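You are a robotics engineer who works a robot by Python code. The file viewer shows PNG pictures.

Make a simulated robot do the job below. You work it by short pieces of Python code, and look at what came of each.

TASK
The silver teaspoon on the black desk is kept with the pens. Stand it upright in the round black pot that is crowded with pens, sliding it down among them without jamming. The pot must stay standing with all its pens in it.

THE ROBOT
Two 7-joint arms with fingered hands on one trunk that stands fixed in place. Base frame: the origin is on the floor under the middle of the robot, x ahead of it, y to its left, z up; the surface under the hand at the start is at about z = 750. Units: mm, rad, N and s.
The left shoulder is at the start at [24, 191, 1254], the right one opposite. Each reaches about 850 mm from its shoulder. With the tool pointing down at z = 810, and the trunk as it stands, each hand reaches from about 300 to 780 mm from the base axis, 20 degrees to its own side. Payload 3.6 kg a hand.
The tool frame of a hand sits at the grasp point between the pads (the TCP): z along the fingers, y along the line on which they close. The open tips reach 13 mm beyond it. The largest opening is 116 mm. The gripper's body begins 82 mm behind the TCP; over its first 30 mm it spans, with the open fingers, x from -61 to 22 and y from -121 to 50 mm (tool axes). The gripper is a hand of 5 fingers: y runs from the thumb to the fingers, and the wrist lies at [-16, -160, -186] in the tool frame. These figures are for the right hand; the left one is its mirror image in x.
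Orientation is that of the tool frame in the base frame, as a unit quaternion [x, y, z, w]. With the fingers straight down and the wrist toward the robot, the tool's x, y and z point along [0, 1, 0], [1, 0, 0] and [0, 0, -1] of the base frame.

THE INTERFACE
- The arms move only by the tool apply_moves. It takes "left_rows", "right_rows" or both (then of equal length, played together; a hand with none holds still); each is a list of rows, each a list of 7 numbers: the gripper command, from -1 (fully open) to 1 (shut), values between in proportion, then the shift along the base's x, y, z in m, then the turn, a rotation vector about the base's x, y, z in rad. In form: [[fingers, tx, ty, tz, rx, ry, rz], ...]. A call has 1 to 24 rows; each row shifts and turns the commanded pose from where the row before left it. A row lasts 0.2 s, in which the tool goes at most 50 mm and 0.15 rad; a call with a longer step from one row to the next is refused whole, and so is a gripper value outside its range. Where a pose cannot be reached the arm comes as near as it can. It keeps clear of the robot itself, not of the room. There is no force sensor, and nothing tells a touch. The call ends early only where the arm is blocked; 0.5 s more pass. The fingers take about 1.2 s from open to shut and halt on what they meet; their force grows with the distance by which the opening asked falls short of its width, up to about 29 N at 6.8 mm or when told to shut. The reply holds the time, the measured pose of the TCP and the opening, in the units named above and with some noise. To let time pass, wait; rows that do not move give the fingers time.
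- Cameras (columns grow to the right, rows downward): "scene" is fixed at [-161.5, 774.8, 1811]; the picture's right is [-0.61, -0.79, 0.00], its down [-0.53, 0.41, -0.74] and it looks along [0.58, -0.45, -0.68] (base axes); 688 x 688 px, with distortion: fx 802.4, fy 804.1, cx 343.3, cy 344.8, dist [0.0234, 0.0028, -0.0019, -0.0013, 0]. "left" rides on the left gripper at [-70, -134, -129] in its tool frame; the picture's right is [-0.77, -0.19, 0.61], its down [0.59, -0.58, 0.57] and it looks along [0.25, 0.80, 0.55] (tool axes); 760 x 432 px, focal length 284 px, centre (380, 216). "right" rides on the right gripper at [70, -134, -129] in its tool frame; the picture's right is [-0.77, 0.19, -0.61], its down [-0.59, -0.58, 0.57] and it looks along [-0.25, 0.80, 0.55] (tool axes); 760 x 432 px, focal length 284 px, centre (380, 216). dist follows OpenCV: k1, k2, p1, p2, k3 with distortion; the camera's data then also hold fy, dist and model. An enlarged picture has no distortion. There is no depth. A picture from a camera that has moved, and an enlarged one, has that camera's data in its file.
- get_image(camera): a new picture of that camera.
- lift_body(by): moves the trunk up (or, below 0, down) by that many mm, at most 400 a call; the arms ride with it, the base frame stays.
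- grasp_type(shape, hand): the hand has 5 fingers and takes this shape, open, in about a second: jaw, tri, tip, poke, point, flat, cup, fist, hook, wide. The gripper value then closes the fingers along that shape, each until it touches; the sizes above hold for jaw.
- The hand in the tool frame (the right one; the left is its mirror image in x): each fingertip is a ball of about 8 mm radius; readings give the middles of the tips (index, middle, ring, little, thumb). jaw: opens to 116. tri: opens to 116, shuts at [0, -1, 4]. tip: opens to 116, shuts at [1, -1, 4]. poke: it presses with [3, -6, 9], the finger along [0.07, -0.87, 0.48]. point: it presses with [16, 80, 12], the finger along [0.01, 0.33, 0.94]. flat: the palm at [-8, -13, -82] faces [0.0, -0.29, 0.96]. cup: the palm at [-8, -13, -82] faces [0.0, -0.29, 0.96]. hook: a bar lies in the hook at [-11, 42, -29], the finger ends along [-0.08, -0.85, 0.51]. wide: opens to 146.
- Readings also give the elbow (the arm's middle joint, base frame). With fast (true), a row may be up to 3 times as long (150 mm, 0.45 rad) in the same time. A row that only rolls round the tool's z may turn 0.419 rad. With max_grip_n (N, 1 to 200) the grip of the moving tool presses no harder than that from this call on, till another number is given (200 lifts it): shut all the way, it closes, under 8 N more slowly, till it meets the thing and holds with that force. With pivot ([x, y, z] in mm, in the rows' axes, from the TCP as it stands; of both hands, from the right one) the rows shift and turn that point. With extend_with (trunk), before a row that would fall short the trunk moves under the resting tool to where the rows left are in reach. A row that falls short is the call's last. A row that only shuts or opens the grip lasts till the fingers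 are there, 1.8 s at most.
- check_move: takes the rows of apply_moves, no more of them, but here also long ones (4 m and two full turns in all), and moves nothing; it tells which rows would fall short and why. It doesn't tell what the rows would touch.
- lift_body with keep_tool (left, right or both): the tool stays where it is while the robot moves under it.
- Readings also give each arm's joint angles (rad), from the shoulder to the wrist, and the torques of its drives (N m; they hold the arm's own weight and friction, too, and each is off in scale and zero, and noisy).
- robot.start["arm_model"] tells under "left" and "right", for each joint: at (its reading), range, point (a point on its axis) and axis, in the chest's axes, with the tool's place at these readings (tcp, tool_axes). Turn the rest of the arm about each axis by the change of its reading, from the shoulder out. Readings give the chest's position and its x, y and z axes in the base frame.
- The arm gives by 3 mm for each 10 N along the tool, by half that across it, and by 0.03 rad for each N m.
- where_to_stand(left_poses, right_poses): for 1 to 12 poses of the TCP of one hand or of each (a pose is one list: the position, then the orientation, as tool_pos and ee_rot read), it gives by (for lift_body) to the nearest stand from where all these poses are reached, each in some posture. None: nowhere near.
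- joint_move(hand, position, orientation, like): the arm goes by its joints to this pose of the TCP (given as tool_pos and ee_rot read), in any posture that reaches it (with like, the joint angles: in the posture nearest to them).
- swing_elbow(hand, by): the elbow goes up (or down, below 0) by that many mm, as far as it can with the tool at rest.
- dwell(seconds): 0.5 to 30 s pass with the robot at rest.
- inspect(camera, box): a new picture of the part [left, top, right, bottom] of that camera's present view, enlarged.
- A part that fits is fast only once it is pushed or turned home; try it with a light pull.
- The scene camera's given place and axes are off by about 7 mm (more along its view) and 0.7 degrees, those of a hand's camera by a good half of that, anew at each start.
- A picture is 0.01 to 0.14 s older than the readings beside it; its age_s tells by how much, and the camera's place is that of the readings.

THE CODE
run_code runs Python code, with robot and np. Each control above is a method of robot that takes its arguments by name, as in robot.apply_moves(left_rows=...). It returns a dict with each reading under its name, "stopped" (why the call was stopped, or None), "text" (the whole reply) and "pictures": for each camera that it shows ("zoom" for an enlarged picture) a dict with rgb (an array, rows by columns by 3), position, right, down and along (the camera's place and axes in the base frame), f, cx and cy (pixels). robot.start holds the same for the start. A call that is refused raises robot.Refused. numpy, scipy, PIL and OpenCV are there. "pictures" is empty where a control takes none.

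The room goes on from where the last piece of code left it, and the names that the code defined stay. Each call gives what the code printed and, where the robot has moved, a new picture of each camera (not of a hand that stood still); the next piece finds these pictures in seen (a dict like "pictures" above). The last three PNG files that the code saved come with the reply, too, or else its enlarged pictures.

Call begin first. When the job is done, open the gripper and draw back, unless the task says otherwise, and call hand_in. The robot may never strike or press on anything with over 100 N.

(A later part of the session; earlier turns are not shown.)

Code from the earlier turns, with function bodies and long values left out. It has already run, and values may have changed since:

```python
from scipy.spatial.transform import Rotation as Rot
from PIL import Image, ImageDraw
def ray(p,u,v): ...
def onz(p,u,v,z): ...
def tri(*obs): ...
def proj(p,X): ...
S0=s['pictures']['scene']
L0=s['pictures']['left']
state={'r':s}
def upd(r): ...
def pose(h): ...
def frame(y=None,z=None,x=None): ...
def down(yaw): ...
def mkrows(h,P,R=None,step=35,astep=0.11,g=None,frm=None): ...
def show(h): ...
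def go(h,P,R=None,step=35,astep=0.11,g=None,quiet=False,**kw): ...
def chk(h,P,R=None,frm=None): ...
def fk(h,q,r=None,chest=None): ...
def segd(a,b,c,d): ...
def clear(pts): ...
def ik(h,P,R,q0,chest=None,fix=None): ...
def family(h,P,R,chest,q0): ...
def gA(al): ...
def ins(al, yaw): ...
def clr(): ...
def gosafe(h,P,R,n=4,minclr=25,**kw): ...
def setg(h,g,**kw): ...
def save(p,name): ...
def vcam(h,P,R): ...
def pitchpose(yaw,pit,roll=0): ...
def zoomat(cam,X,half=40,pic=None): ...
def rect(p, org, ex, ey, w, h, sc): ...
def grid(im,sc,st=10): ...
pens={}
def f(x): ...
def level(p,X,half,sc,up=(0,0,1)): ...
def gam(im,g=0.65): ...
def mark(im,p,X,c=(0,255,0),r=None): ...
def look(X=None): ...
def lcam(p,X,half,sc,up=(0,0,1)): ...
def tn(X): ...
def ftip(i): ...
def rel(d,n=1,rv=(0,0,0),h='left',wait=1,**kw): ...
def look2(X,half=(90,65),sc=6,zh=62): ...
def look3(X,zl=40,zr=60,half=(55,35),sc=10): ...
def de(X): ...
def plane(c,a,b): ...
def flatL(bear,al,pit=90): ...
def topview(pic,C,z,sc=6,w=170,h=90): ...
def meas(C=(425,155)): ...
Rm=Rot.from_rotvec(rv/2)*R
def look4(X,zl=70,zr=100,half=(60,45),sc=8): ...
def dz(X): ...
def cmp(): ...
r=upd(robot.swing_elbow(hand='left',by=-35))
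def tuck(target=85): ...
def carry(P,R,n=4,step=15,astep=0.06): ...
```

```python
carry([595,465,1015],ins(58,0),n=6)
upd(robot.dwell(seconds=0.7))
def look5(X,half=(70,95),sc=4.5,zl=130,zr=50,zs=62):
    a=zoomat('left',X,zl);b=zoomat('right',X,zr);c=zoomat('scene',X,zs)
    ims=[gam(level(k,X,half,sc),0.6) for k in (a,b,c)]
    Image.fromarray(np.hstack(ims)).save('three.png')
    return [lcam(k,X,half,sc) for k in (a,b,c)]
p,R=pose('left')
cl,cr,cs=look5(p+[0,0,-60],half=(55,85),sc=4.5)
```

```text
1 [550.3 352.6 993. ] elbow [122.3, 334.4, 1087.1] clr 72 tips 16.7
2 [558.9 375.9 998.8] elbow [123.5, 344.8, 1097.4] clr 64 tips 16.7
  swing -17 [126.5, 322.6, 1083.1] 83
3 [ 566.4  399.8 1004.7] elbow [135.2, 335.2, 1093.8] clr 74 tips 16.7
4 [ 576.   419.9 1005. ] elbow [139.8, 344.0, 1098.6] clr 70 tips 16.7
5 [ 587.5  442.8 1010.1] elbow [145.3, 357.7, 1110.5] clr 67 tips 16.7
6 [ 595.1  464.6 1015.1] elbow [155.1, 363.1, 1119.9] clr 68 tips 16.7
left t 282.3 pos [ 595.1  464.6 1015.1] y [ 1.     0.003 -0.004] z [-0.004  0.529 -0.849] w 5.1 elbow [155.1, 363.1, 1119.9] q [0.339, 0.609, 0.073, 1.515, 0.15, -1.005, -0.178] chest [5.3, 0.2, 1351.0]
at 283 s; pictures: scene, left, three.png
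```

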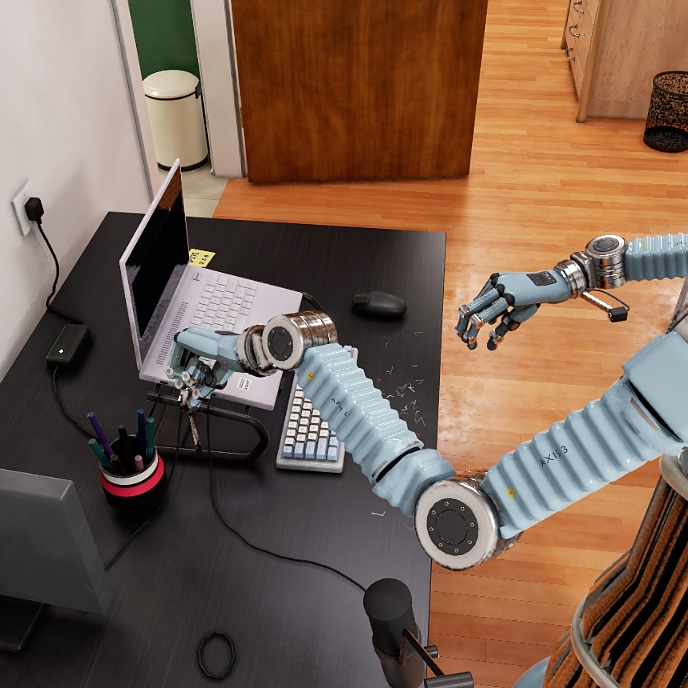

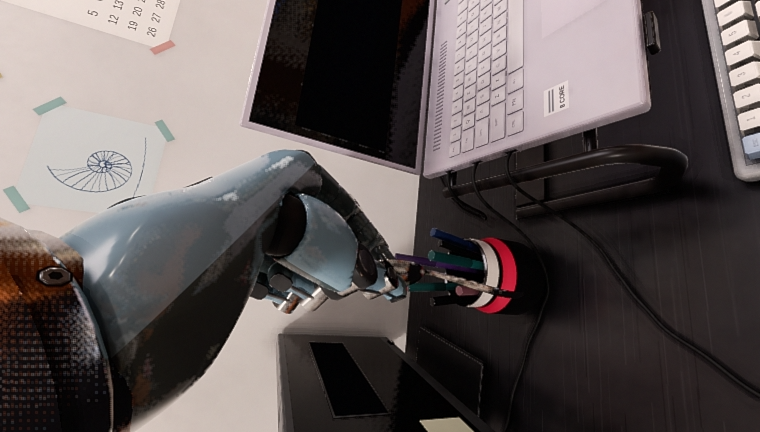

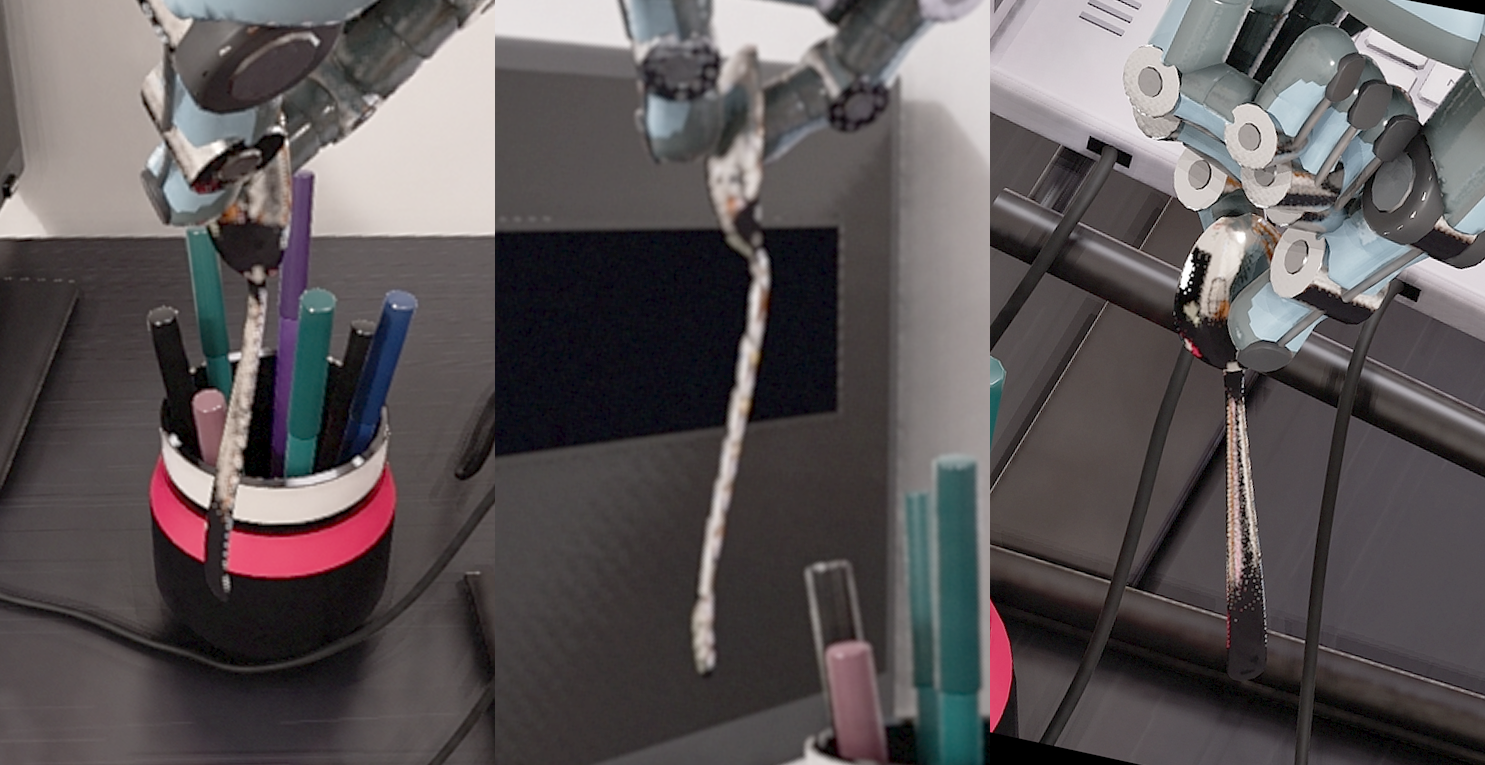

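```python
p,R=pose('left')
out={}
for nm,a,b,c in (('tail',(220,598),(211,672),(257,680)),('neck',(256,275),(260,245),(243,367))):
    X,res=tri((cl,*a),(cr,*b));X2,res2=tri((cl,*a),(cs,*c));X3,res3=tri((cr,*b),(cs,*c))
    print(nm,'LR',X-p,res,'LS',X2-p,res2,'RS',X3-p,res3);out[nm]=(X,X2,X3)
print('tip RS',tri((cr,253,45),(cs,258,215))[0]-p)
for nm,a,b in (('teal1',(317,298),(461,461)),('pink',(208,400),(354,648)),('black1',(162,314),(335,566)),('teal2',(197,231),(423,495))):
    X,res=tri((cl,*a),(cr,*b));print(nm,X,res,X-pens[nm][0],'left reproj',proj(cl,pens[nm][0])-a,'right reproj',proj(cr,pens[nm][0])-b)
print('tips',ftip(0)-p,ftip(4)-p)
print('thumb reproj',proj(cl,ftip(4)),proj(cr,ftip(4)),proj(cs,ftip(4)))
```

```text
tail LR [  -7.993    2.045 -124.724] [0.0, 0.0] LS [ -10.219    5.564 -136.535] [8.3, 8.3] RS [ -14.185    4.61  -130.621] [8.9, 8.9]
neck LR [  0.331  -3.512 -30.269] [1.4, 1.4] LS [ -1.805   2.741 -40.451] [8.2, 8.2] RS [ -3.576   2.697 -36.32 ] [9.8, 9.8]
tip RS [-5.247 -0.528  8.491]
teal1 [665.819 502.675 931.615] [0.9, 0.9] [-0.929 -2.796  3.523] left reproj [-3.352  3.453] right reproj [-4.568 15.589]
pink [653.581 538.399 881.598] [0.6, 0.6] [-0.878 -2.727  3.395] left reproj [-2.259  2.536] right reproj [-3.114 12.539]
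black1 [662.036 569.676 898.482] [0.4, 0.4] [-0.52  -3.114  3.016] left reproj [-3.461  2.667] right reproj [-4.353 10.662]
teal2 [693.924 583.928 914.383] [1.0, 1.0] [-2.638 -4.18   2.405] left reproj [-0.624 -1.936] right reproj [-0.656  8.965]
tips [ 3.279  0.395 -5.546] [-13.317   0.704  -3.969]
thumb reproj [194.339 162.852] [190.023 129.139] [268.153 243.439]
at 283 s; pictures: none, as the robot has not moved
```

```python
RI=ins(58,-12)
TLt=R.inv().apply(np.array([-8.3,1.5,-125.0]));print('tail tool',TLt,RI.apply(TLt))
poses=[[696,545,z]+list(map(float,RI.as_quat())) for z in (1070,980,930,880)]
print(robot.where_to_stand(left_poses=poses)['text'])
q=np.array(state['r']['left_joint angles'])
for ch in ([16,0,1250],[22,0,1200]):
    for z in (1070,880):
        print(ch,z)
        for q3 in (-0.8,-0.2,0.4,1.0):
            qq,e,pts=ik('left',np.array([696,545,z]),RI,q,ch,(2,q3))
            print('  ',round(e,1),qq,pts[3].round(),round(clear(pts)))
```

```text
tail tool [-64.866  -7.835 106.898] [  -7.323    3.23  -125.028]
by: -300.0
[16, 0, 1250] 1070
   0.0 [ 0.988  1.207 -0.797  0.949  1.223 -0.655 -0.457] [ 237.  441. 1230.] 132
   0.0 [ 0.84   0.998 -0.199  0.939  0.877 -0.877 -0.641] [ 249.  419. 1176.] 128
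   0.0 [ 0.871  0.709  0.399  0.942  0.444 -1.071 -0.941] [ 282.  366. 1138.] 127
   0.0 [ 1.068  0.467  0.997  0.953 -0.026 -1.143 -1.312] [ 325.  301. 1151.] 182
[16, 0, 1250] 880
   0.0 [ 0.879  0.849 -0.796  0.425  1.619 -0.31  -1.053] [ 276.  376. 1141.] 119
   0.0 [ 0.821  0.746 -0.198  0.419  1.119 -0.433 -1.125] [ 275.  365. 1125.] 106
   0.0 [ 0.833  0.625  0.4    0.421  0.674 -0.536 -1.301] [ 282.  348. 1116.] 107
   0.0 [ 0.911  0.527  0.998  0.428  0.251 -0.599 -1.529] [ 295.  330. 1118.] 124
[22, 0, 1200] 1070
   0.0 [ 1.056  1.267 -0.797  0.994  1.249 -0.745 -0.455] [ 238.  446. 1204.] 120
   0.0 [ 0.895  1.054 -0.199  0.984  0.895 -0.975 -0.621] [ 255.  426. 1148.] 111
   0.0 [ 0.93   0.747  0.399  0.987  0.433 -1.181 -0.918] [ 294.  371. 1109.] 105
   0.0 [ 1.142  0.488  0.996  0.999 -0.079 -1.247 -1.299] [ 340.  300. 1124.] 169
[22, 0, 1200] 880
   0.0 [ 0.826  1.024 -0.797  0.763  1.224 -0.397 -0.55 ] [ 251.  418. 1113.] 82
   0.0 [ 0.716  0.846 -0.199  0.756  0.899 -0.588 -0.775] [ 251.  395. 1071.] 47
   0.0 [ 0.739  0.621  0.399  0.758  0.533 -0.75  -1.073] [ 269.  353. 1044.] 52
   0.0 [ 0.887  0.437  0.997  0.767  0.152 -0.839 -1.415] [ 302.  307. 1049.] 99
at 283 s; pictures: scene
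```

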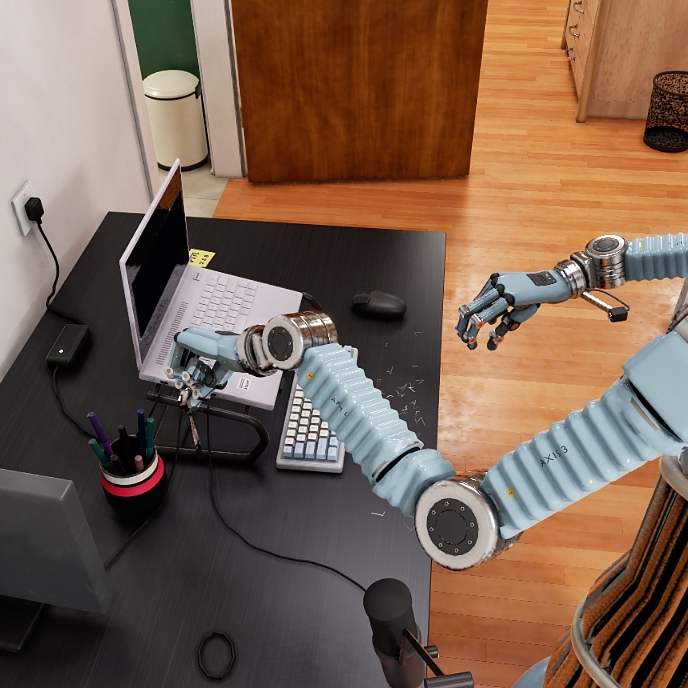

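```python
Lc=robot.get_image(camera='left')['pictures']['left']
A,res=tri((Lc,243,126),(L0,307,66),(S0,121,262));print('top',A,res)
A2,res=tri((Lc,243,126),(L0,307,66));print('top LL',A2,res)
Bh,res=tri((Lc,422,175),(L0,381,159));print('hinge',Bh,res)
handpts=np.array([[-5,45,-35],[-15,35,-80],[10,38,-82],[50,25,-85],[-15,-10,-125],[20,0,-130],[16,-160,-186],[-70,-134,-129]])
for z in (1075,1000,930,885):
    W=np.array([696,545,z])+RI.apply(handpts)
    print(z,[round(segd(w,w,A2,Bh)) for w in W])
```

```text
top [ 758.303  452.111 1132.088] [1.1, 6.6, 7.6]
top LL [ 758.221  448.937 1134.3  ] [2.9, 2.9]
hinge [766.303 459.136 927.878] [1.5, 1.5]
1075 [67, 53, 65, 104, 99, 106, 264, 220]
1000 [65, 53, 62, 95, 92, 86, 243, 222]
930 [63, 53, 61, 93, 94, 87, 242, 225]
885 [64, 53, 60, 92, 95, 87, 243, 227]
at 283 s; pictures: none, as the robot has not moved
```

```python
carry([610,510,1078],ins(58,-6),n=3)
carry([660,540,1078],RI,n=2)
r=upd(robot.lift_body(by=-60,keep_tool='both'));print(r['stopped']);show('left');print(clr())
carry([697,544,1075],RI,n=2)
r=upd(robot.lift_body(by=-60,keep_tool='both'));print(r['stopped']);show('left');print(clr())
PC=np.array([691.5,543,890.])
cl,cr,cs=look5(PC+[0,0,30],half=(60,100),sc=4,zl=130,zr=52,zs=65)
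```

```text
1 [ 600.7  479.  1038.8] elbow [157.2, 381.4, 1136.0] clr 66 tips 16.7
2 [ 604.2  496.2 1056.3] elbow [160.9, 395.4, 1149.1] clr 65 tips 16.7
3 [ 610.   509.  1076.2] elbow [167.4, 406.2, 1166.6] clr 72 tips 16.7
left t 285.4 pos [ 610.   509.  1076.2] y [ 0.995 -0.102 -0.003] z [ 0.052  0.533 -0.844] w 5.1 elbow [167.4, 406.2, 1166.6] q [0.41, 0.785, 0.113, 1.44, 0.452, -1.0, -0.384] chest [5.4, 0.2, 1351.0]
1 [ 634.9  524.2 1078.7] elbow [187.5, 403.6, 1181.3] clr 96 tips 16.7
2 [ 660.   540.3 1077.5] elbow [213.3, 401.7, 1204.4] clr 125 tips 16.7
left t 287.1 pos [ 660.   540.3 1077.5] y [ 0.978 -0.21   0.002] z [ 0.114  0.52  -0.847] w 5.0 elbow [213.3, 401.7, 1204.4] q [0.613, 0.827, 0.054, 1.038, 0.705, -0.82, -0.716] chest [5.3, 0.3, 1351.0]
None
left t 288.7 pos [ 661.5  540.2 1077.8] y [ 0.978 -0.209  0.005] z [ 0.116  0.521 -0.845] w 5.0 elbow [218.3, 415.0, 1162.0] q [0.656, 0.894, 0.082, 1.141, 0.71, -0.96, -0.667] chest [12.6, 1.4, 1292.8]
102
1 [ 678.7  542.2 1076.2] elbow [238.4, 404.5, 1175.9] clr 125 tips 16.7
2 [ 697.5  544.1 1076.7] elbow [257.3, 393.8, 1187.0] clr 151 tips 16.7
left t 290.4 pos [ 697.5  544.1 1076.7] y [ 0.978 -0.21   0.002] z [ 0.112  0.516 -0.849] w 5.0 elbow [257.3, 393.8, 1187.0] q [0.827, 0.857, 0.031, 0.876, 0.721, -0.88, -0.775] chest [12.6, 1.4, 1292.8]
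None
left t 291.9 pos [ 697.3  544.3 1077.1] y [ 0.978 -0.21   0.004] z [ 0.115  0.515 -0.849] w 5.0 elbow [262.4, 407.4, 1149.9] q [0.888, 0.927, 0.049, 0.976, 0.723, -1.018, -0.728] chest [19.6, 1.4, 1231.8]
120
at 292 s; pictures: scene, left, three.png
```

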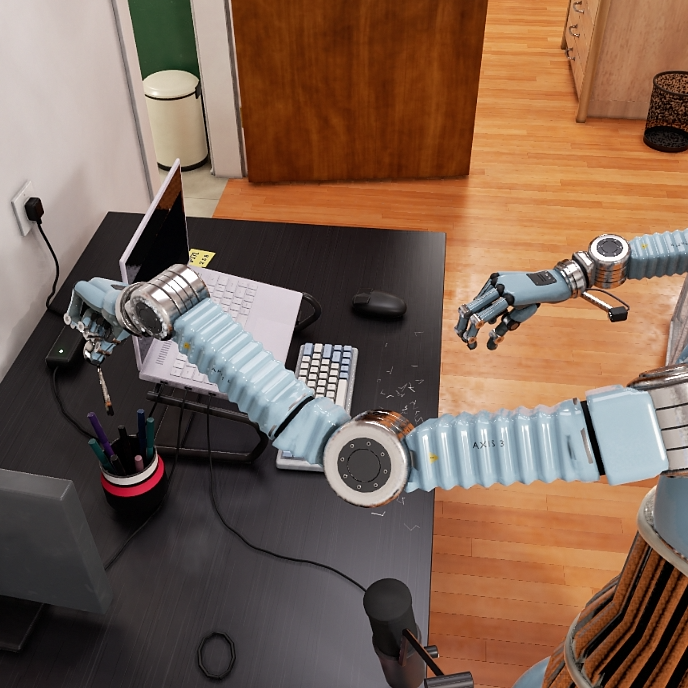

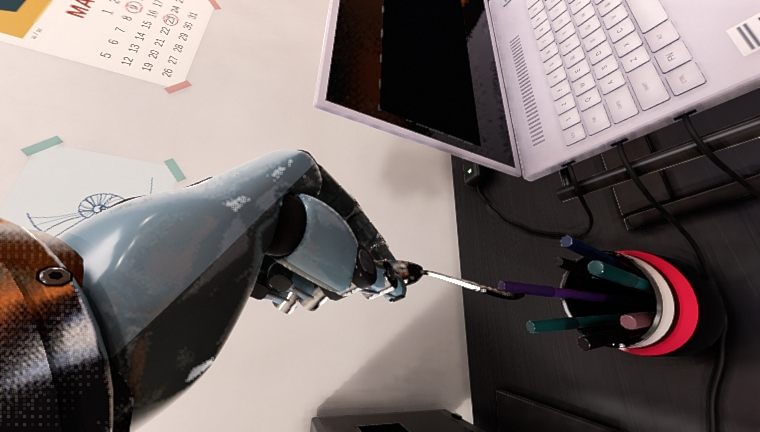

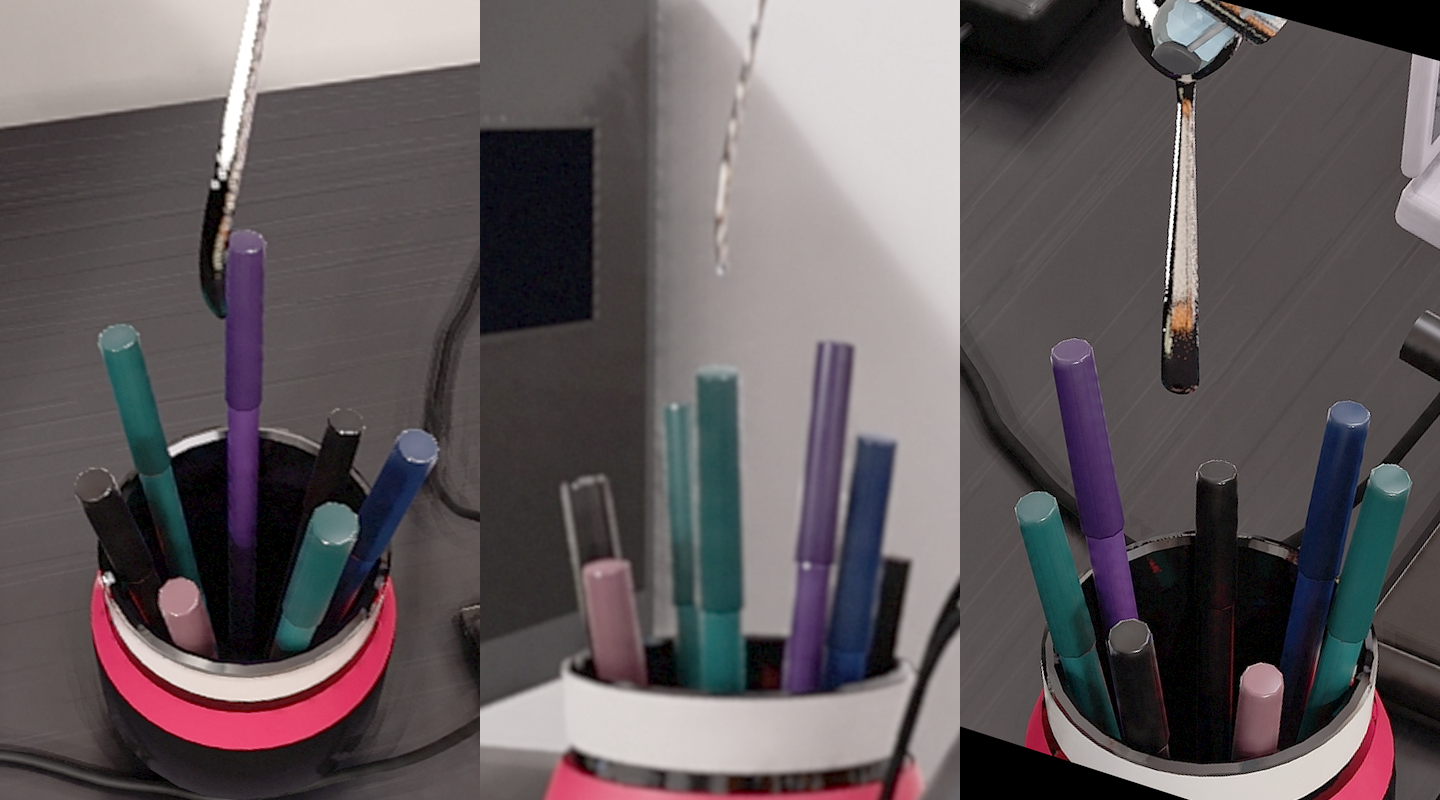

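```python
RI=ins(58,-20)
p,R=pose('left')
TX,TY=p[0]+2.0,p[1]-5.5
go('left',[TX,TY,1050],RI,step=8,astep=0.03)
go('left',[TX,TY,990],RI,step=8);upd(robot.dwell(seconds=0.6));show('left');print(clr())
cl,cr,cs=look5(PC+[0,0,60],half=(60,110),sc=4,zl=150,zr=56,zs=68)
```

```text
left t 293.3 pos [ 700.4  538.2 1048.9] y [ 0.939 -0.343  0.   ] z [ 0.182  0.498 -0.848] w 5.0 elbow [259.4, 407.1, 1142.8] q [0.864, 0.915, 0.077, 0.901, 0.885, -0.972, -0.965] chest [19.9, 1.5, 1231.8]
left t 295.4 pos [698.1 539.  990.3] y [ 0.939 -0.343  0.   ] z [ 0.182  0.498 -0.848] w 5.0 elbow [256.9, 398.2, 1120.0] q [0.799, 0.859, 0.086, 0.843, 0.908, -0.859, -1.035] chest [19.8, 1.4, 1231.8]
left t 296.0 pos [698.4 539.3 989.8] y [ 0.939 -0.343 -0.001] z [ 0.18   0.497 -0.849] w 5.0 elbow [259.2, 399.4, 1119.4] q [0.801, 0.859, 0.084, 0.84, 0.908, -0.859, -1.037] chest [19.8, 1.4, 1231.8]
90
at 296 s; pictures: scene, left, three.png
```

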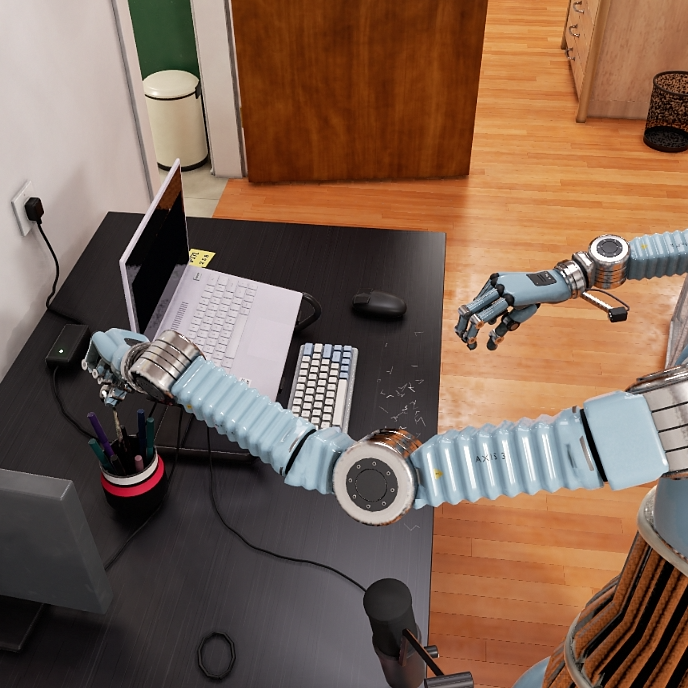

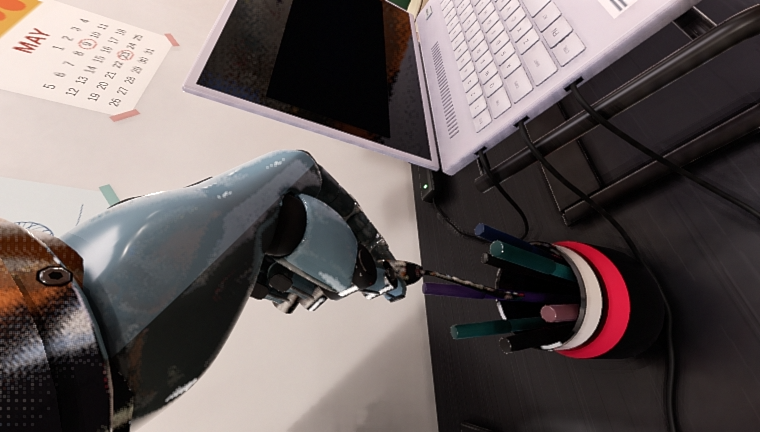

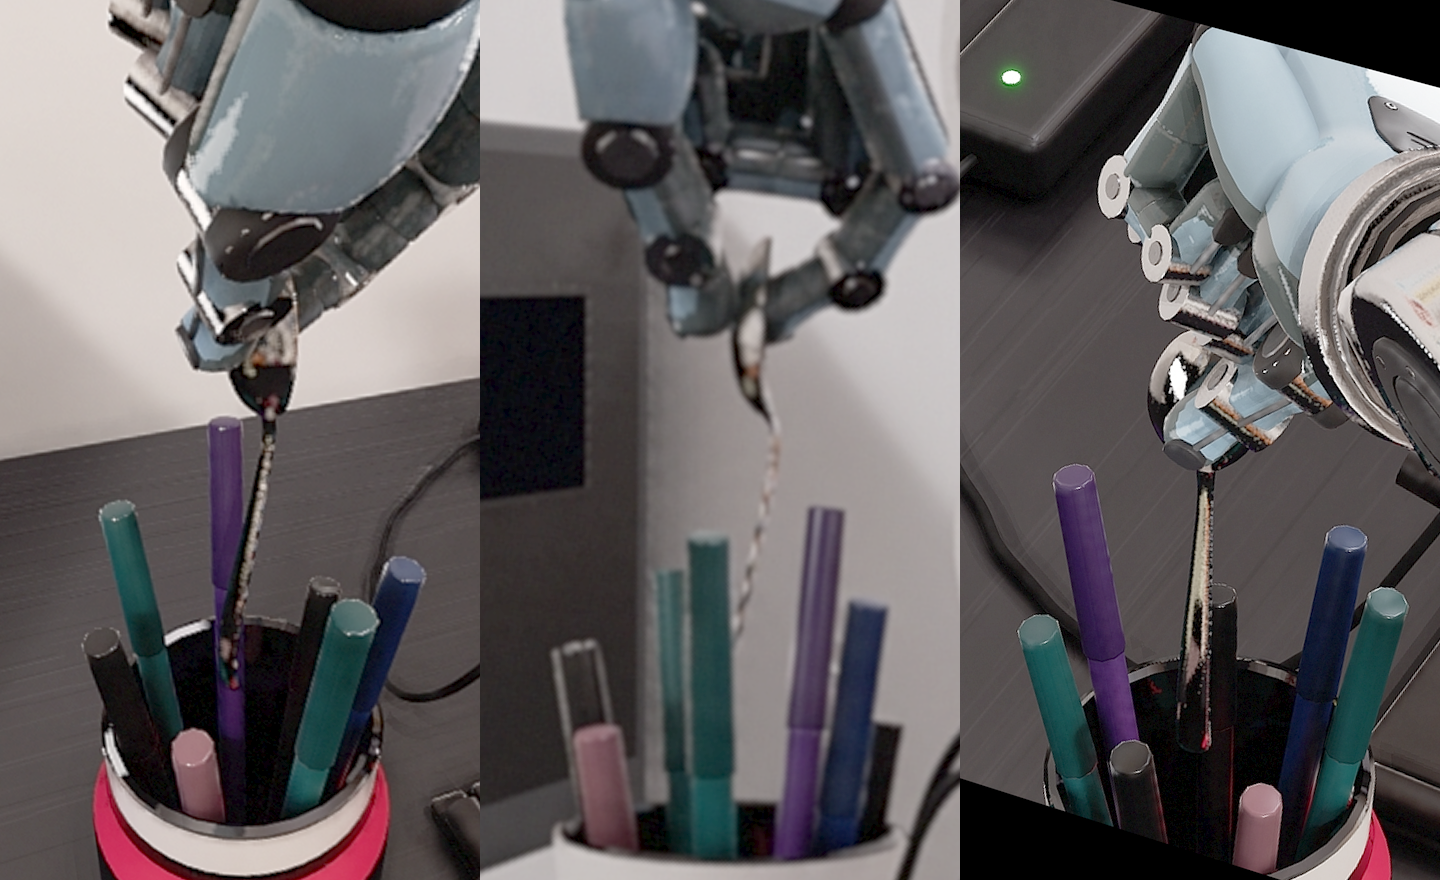

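```python
rel([0.5,-1,-62],n=18,wait=3);print(state['r']['left_fingertips'],clr())
cl,cr,cs=look5(PC+[0,0,20],half=(60,90),sc=4,zl=140,zr=50,zs=62)
```

```text
left t 300.2 pos [696.7 537.8 928.5] y [ 0.939 -0.343 -0.001] z [ 0.18   0.497 -0.849] w 0.5 elbow [259.0, 389.9, 1098.7] q [0.777, 0.794, 0.091, 0.723, 0.951, -0.733, -1.157] chest [19.8, 1.4, 1231.8]
[[-2.6, 3.3, 4.9], [8.4, -19.8, -56.3], [27.1, -24.8, -65.0], [37.2, -27.2, -71.8], [-0.8, -13.0, 2.8]] 78
at 300 s; pictures: scene, left, three.png
```

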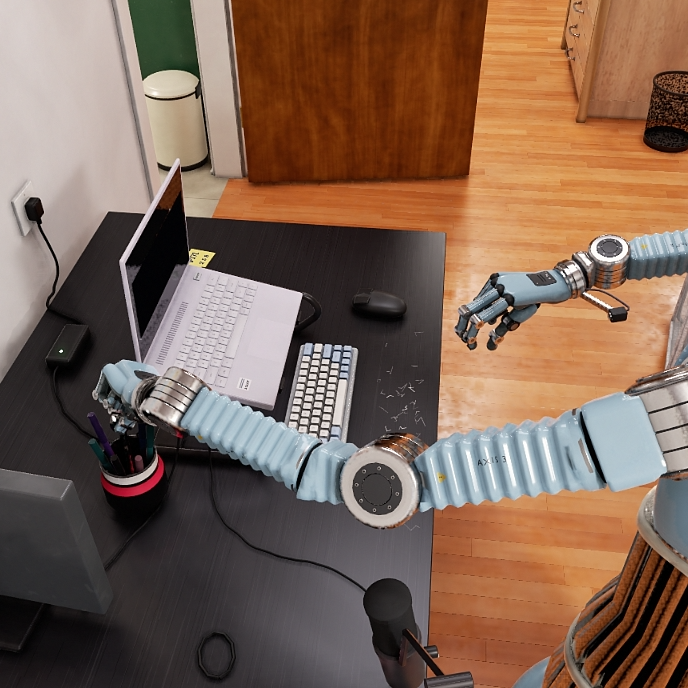

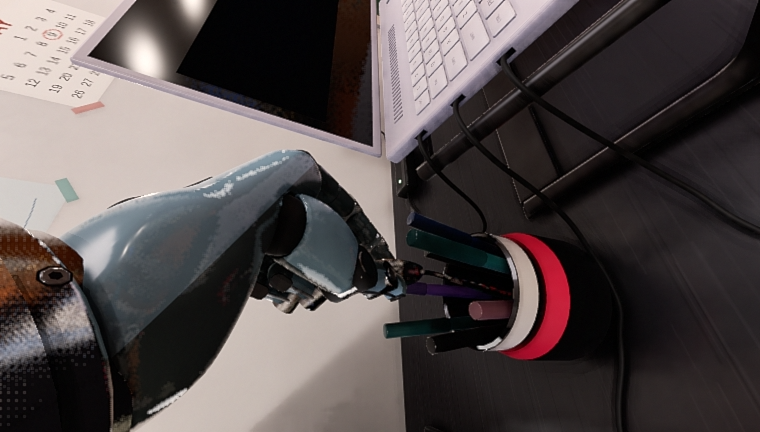

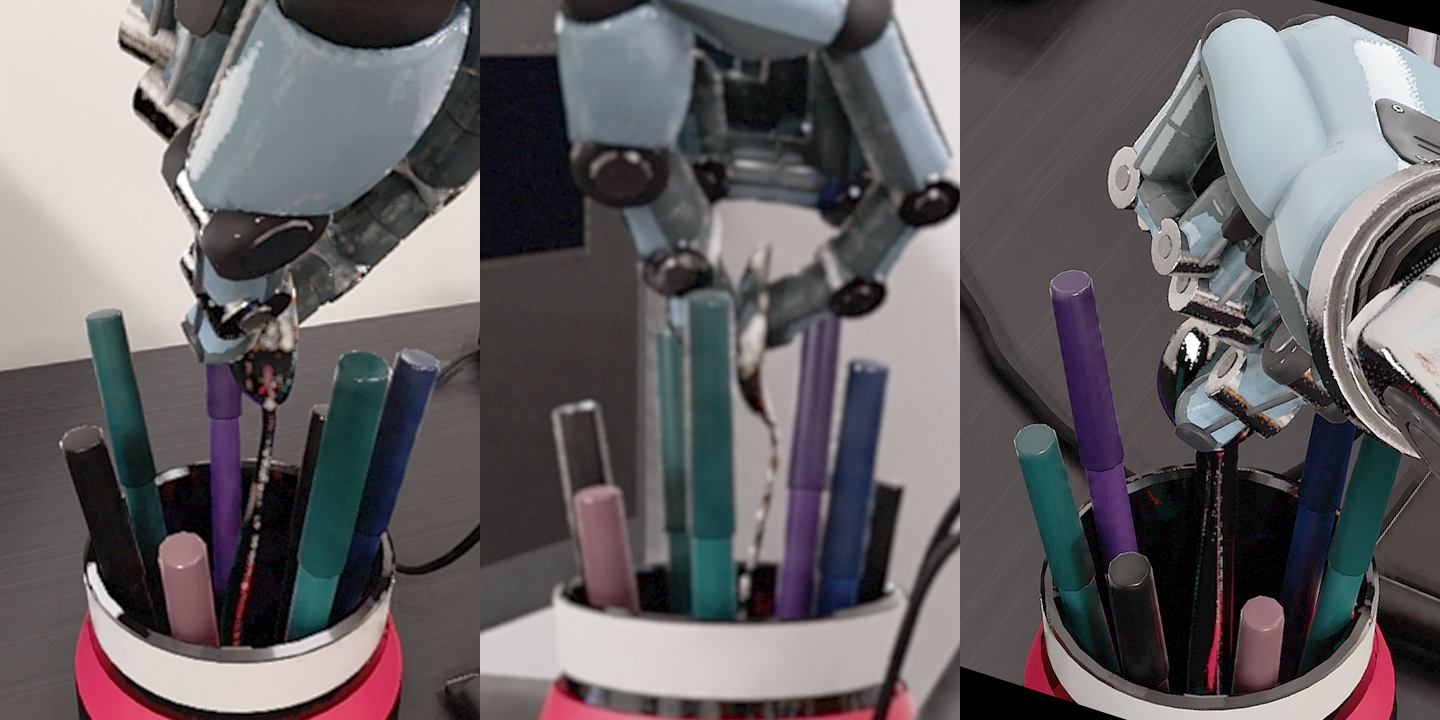

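```python
rel([0.5,0.5,-24],n=12,wait=3);print(state['r']['left_fingertips'],clr())
cl,cr,cs=look5(PC+[0,0,15],half=(60,70),sc=4.2,zl=130,zr=42,zs=55)
```

```text
left t 303.4 pos [696.8 537.6 904.7] y [ 0.94 -0.34 -0.  ] z [ 0.18   0.497 -0.849] w 0.5 elbow [262.2, 382.0, 1096.9] q [0.778, 0.768, 0.099, 0.649, 0.99, -0.681, -1.239] chest [19.8, 1.4, 1231.8]
[[-2.6, 3.3, 4.9], [8.4, -19.8, -56.3], [27.1, -24.8, -65.0], [37.2, -27.2, -71.8], [-0.8, -13.0, 2.8]] 75
at 303 s; pictures: scene, left, three.png
```

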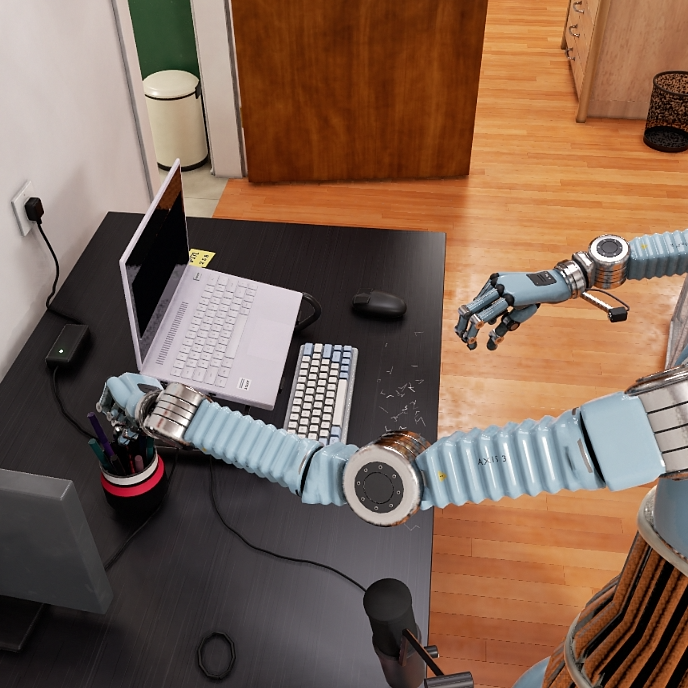

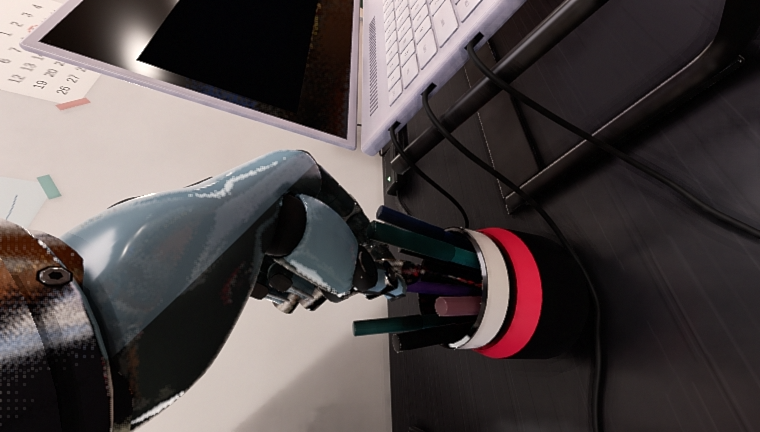

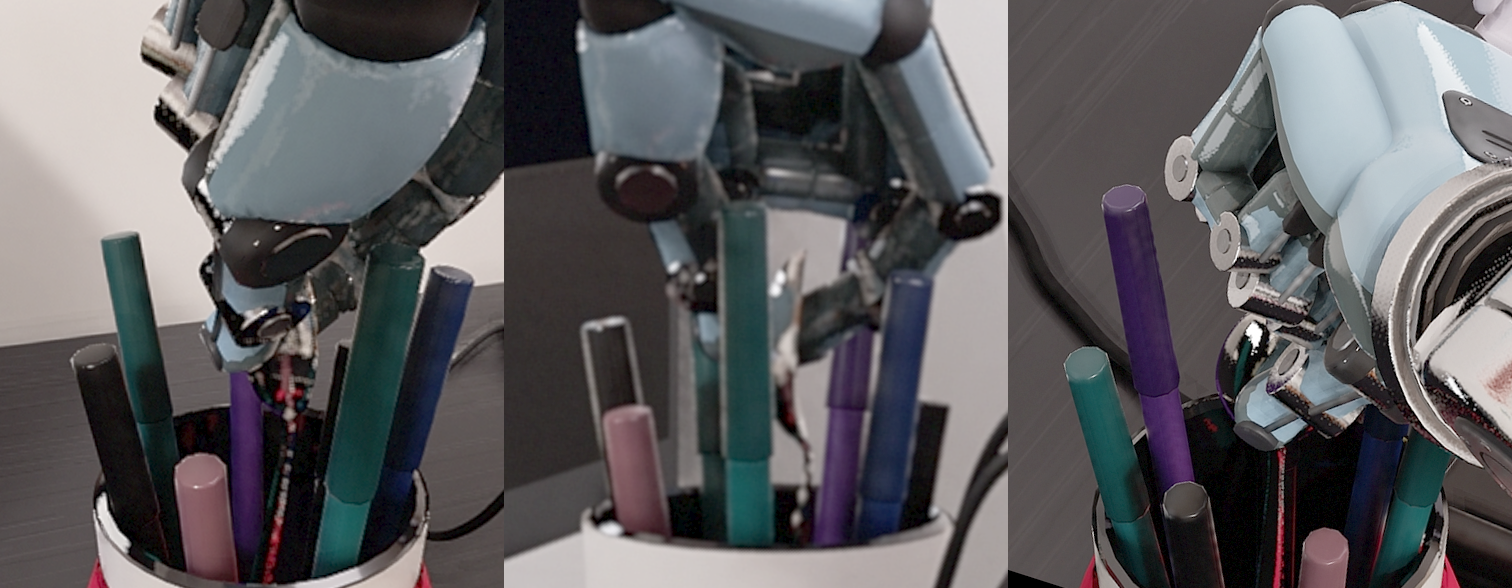

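```python
rel([0,0.3,-12],n=10,wait=3);print(state['r']['left_fingertips'],clr(),state['r']['left_joint torques'])
cl,cr,cs=look5(PC+[0,0,10],half=(60,70),sc=4.2,zl=130,zr=42,zs=55)
```

```text
left t 306.1 pos [699.1 539.2 893.7] y [ 0.939 -0.343 -0.001] z [ 0.18   0.497 -0.849] w 0.5 elbow [270.9, 374.9, 1102.7] q [0.81, 0.752, 0.11, 0.564, 1.026, -0.646, -1.321] chest [19.8, 1.4, 1231.8]
[[-2.6, 3.3, 4.9], [8.4, -19.8, -56.3], [27.1, -24.8, -65.0], [37.2, -27.2, -71.8], [-0.8, -13.0, 2.8]] 83 [11.4, 16.92, 2.31, 9.06, 0.73, 1.08, 0.17]
at 306 s; pictures: scene, left, three.png
```

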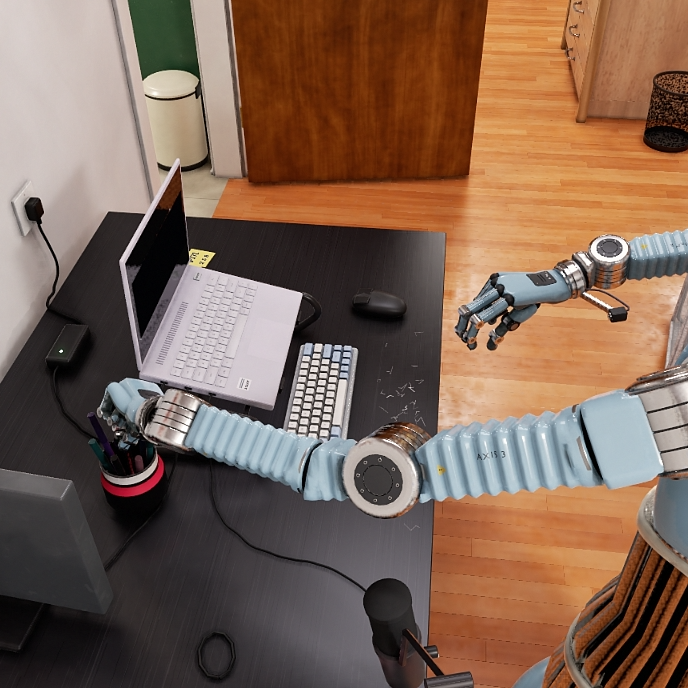

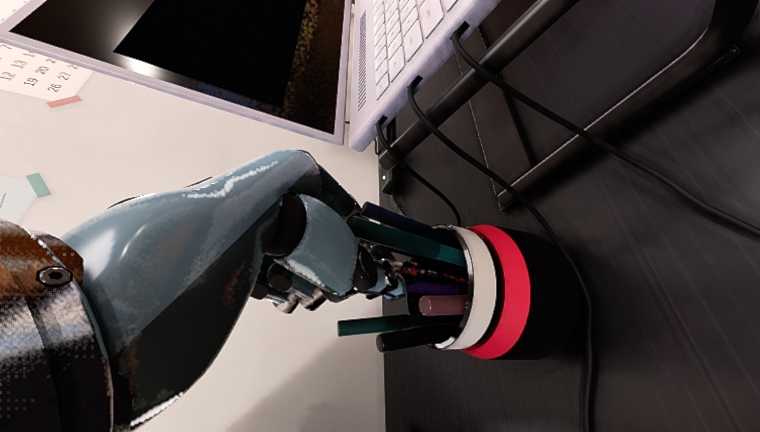

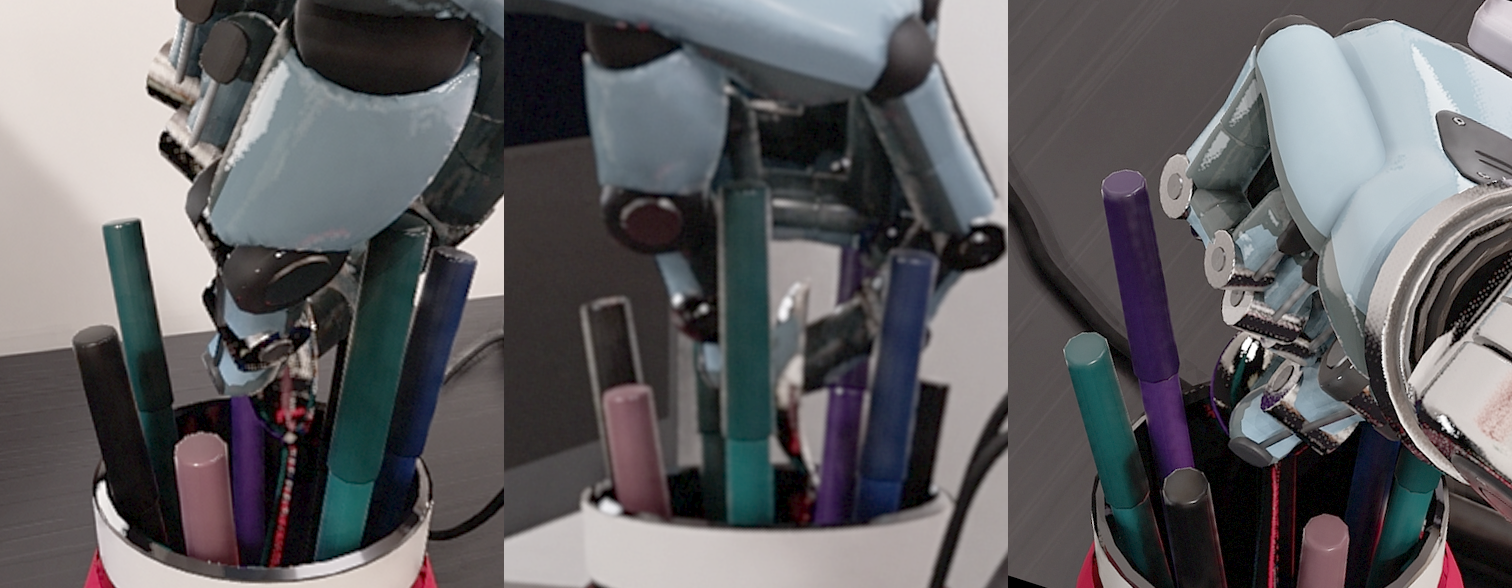

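```python
for g in (0.88,0.78):
    setg('left',g);upd(robot.dwell(seconds=0.6));print(g,state['r']['left_width'],state['r']['left_fingertips'][0],state['r']['left_fingertips'][4])
upd(robot.dwell(seconds=1))
cl,cr,cs=look5(PC+[0,0,10],half=(60,70),sc=4.2,zl=130,zr=42,zs=55)
```

```text
0.88 15.0 [-0.6, 12.7, 4.9] [-1.3, -12.7, 3.9]
0.78 13.3 [-1.4, 15.6, 4.3] [-1.5, -16.7, 4.3]
at 310 s; pictures: scene, left, three.png
```

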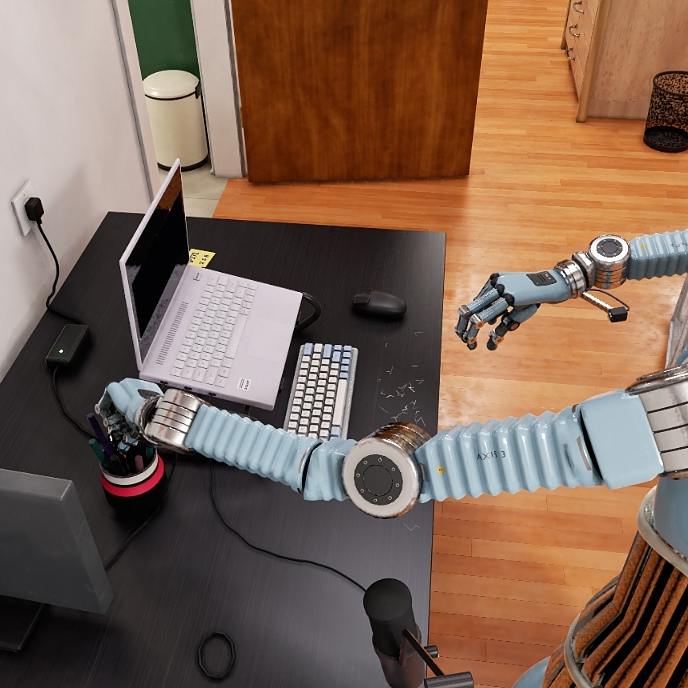

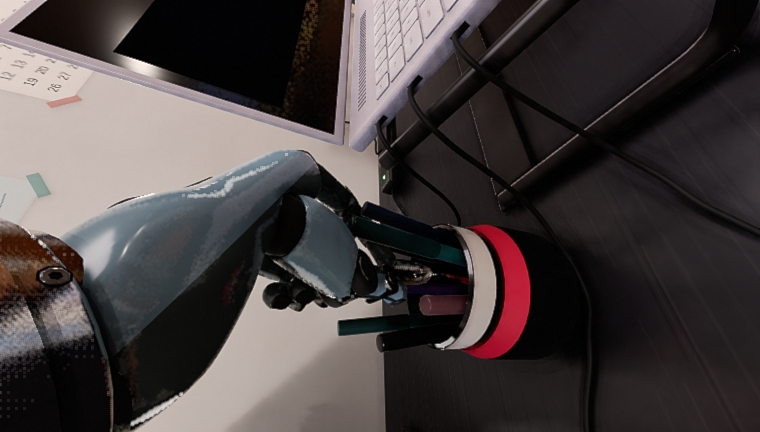

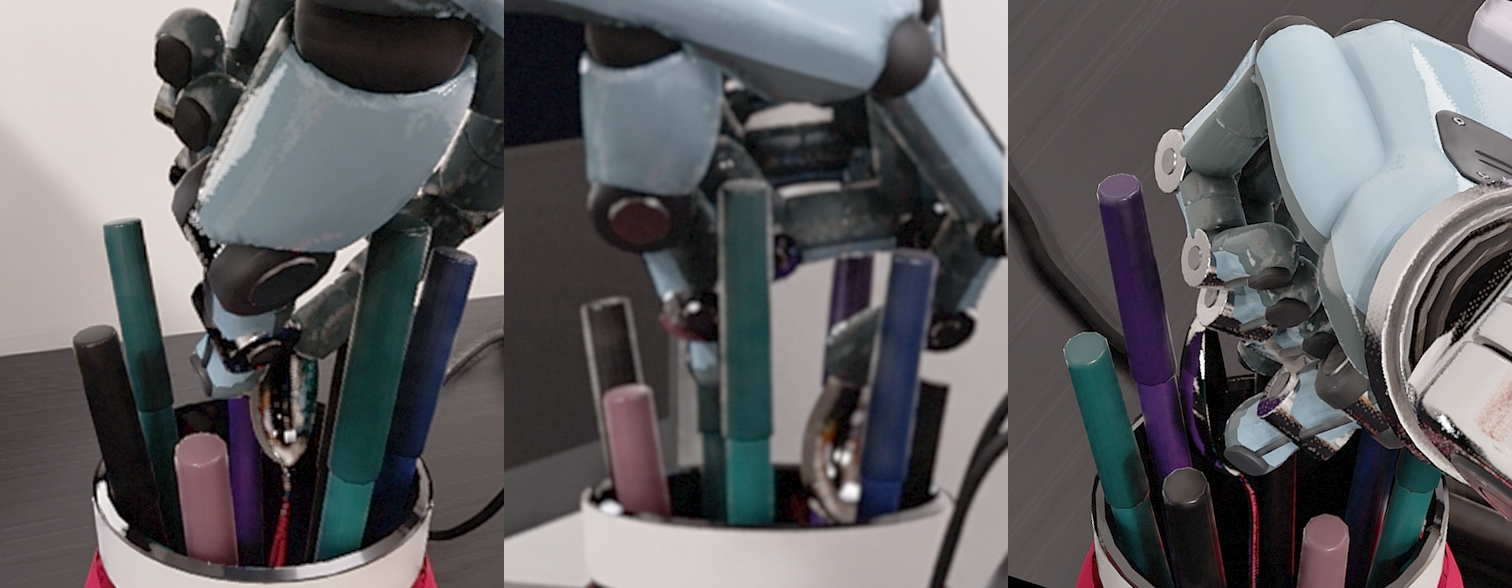

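```python
rel([0,0,20],n=10,wait=0)
rel([0,0,70],n=12,wait=3);print(clr())
upd(robot.dwell(seconds=1.5))
cl,cr,cs=look5(PC+[0,0,-10],half=(60,80),sc=4.2,zl=120,zr=42,zs=55)
```

```text
left t 312.7 pos [698.1 537.6 913.4] y [ 0.939 -0.343 -0.001] z [ 0.18   0.497 -0.849] w 13.5 elbow [262.1, 381.7, 1097.6] q [0.782, 0.775, 0.094, 0.668, 0.976, -0.696, -1.211] chest [19.8, 1.4, 1231.8]
left t 315.8 pos [697.  538.4 983.1] y [ 0.939 -0.343 -0.001] z [ 0.18   0.497 -0.849] w 13.5 elbow [253.6, 397.9, 1112.1] q [0.789, 0.852, 0.082, 0.848, 0.906, -0.848, -1.031] chest [19.8, 1.4, 1231.8]
86
at 317 s; pictures: scene, left, three.png
```

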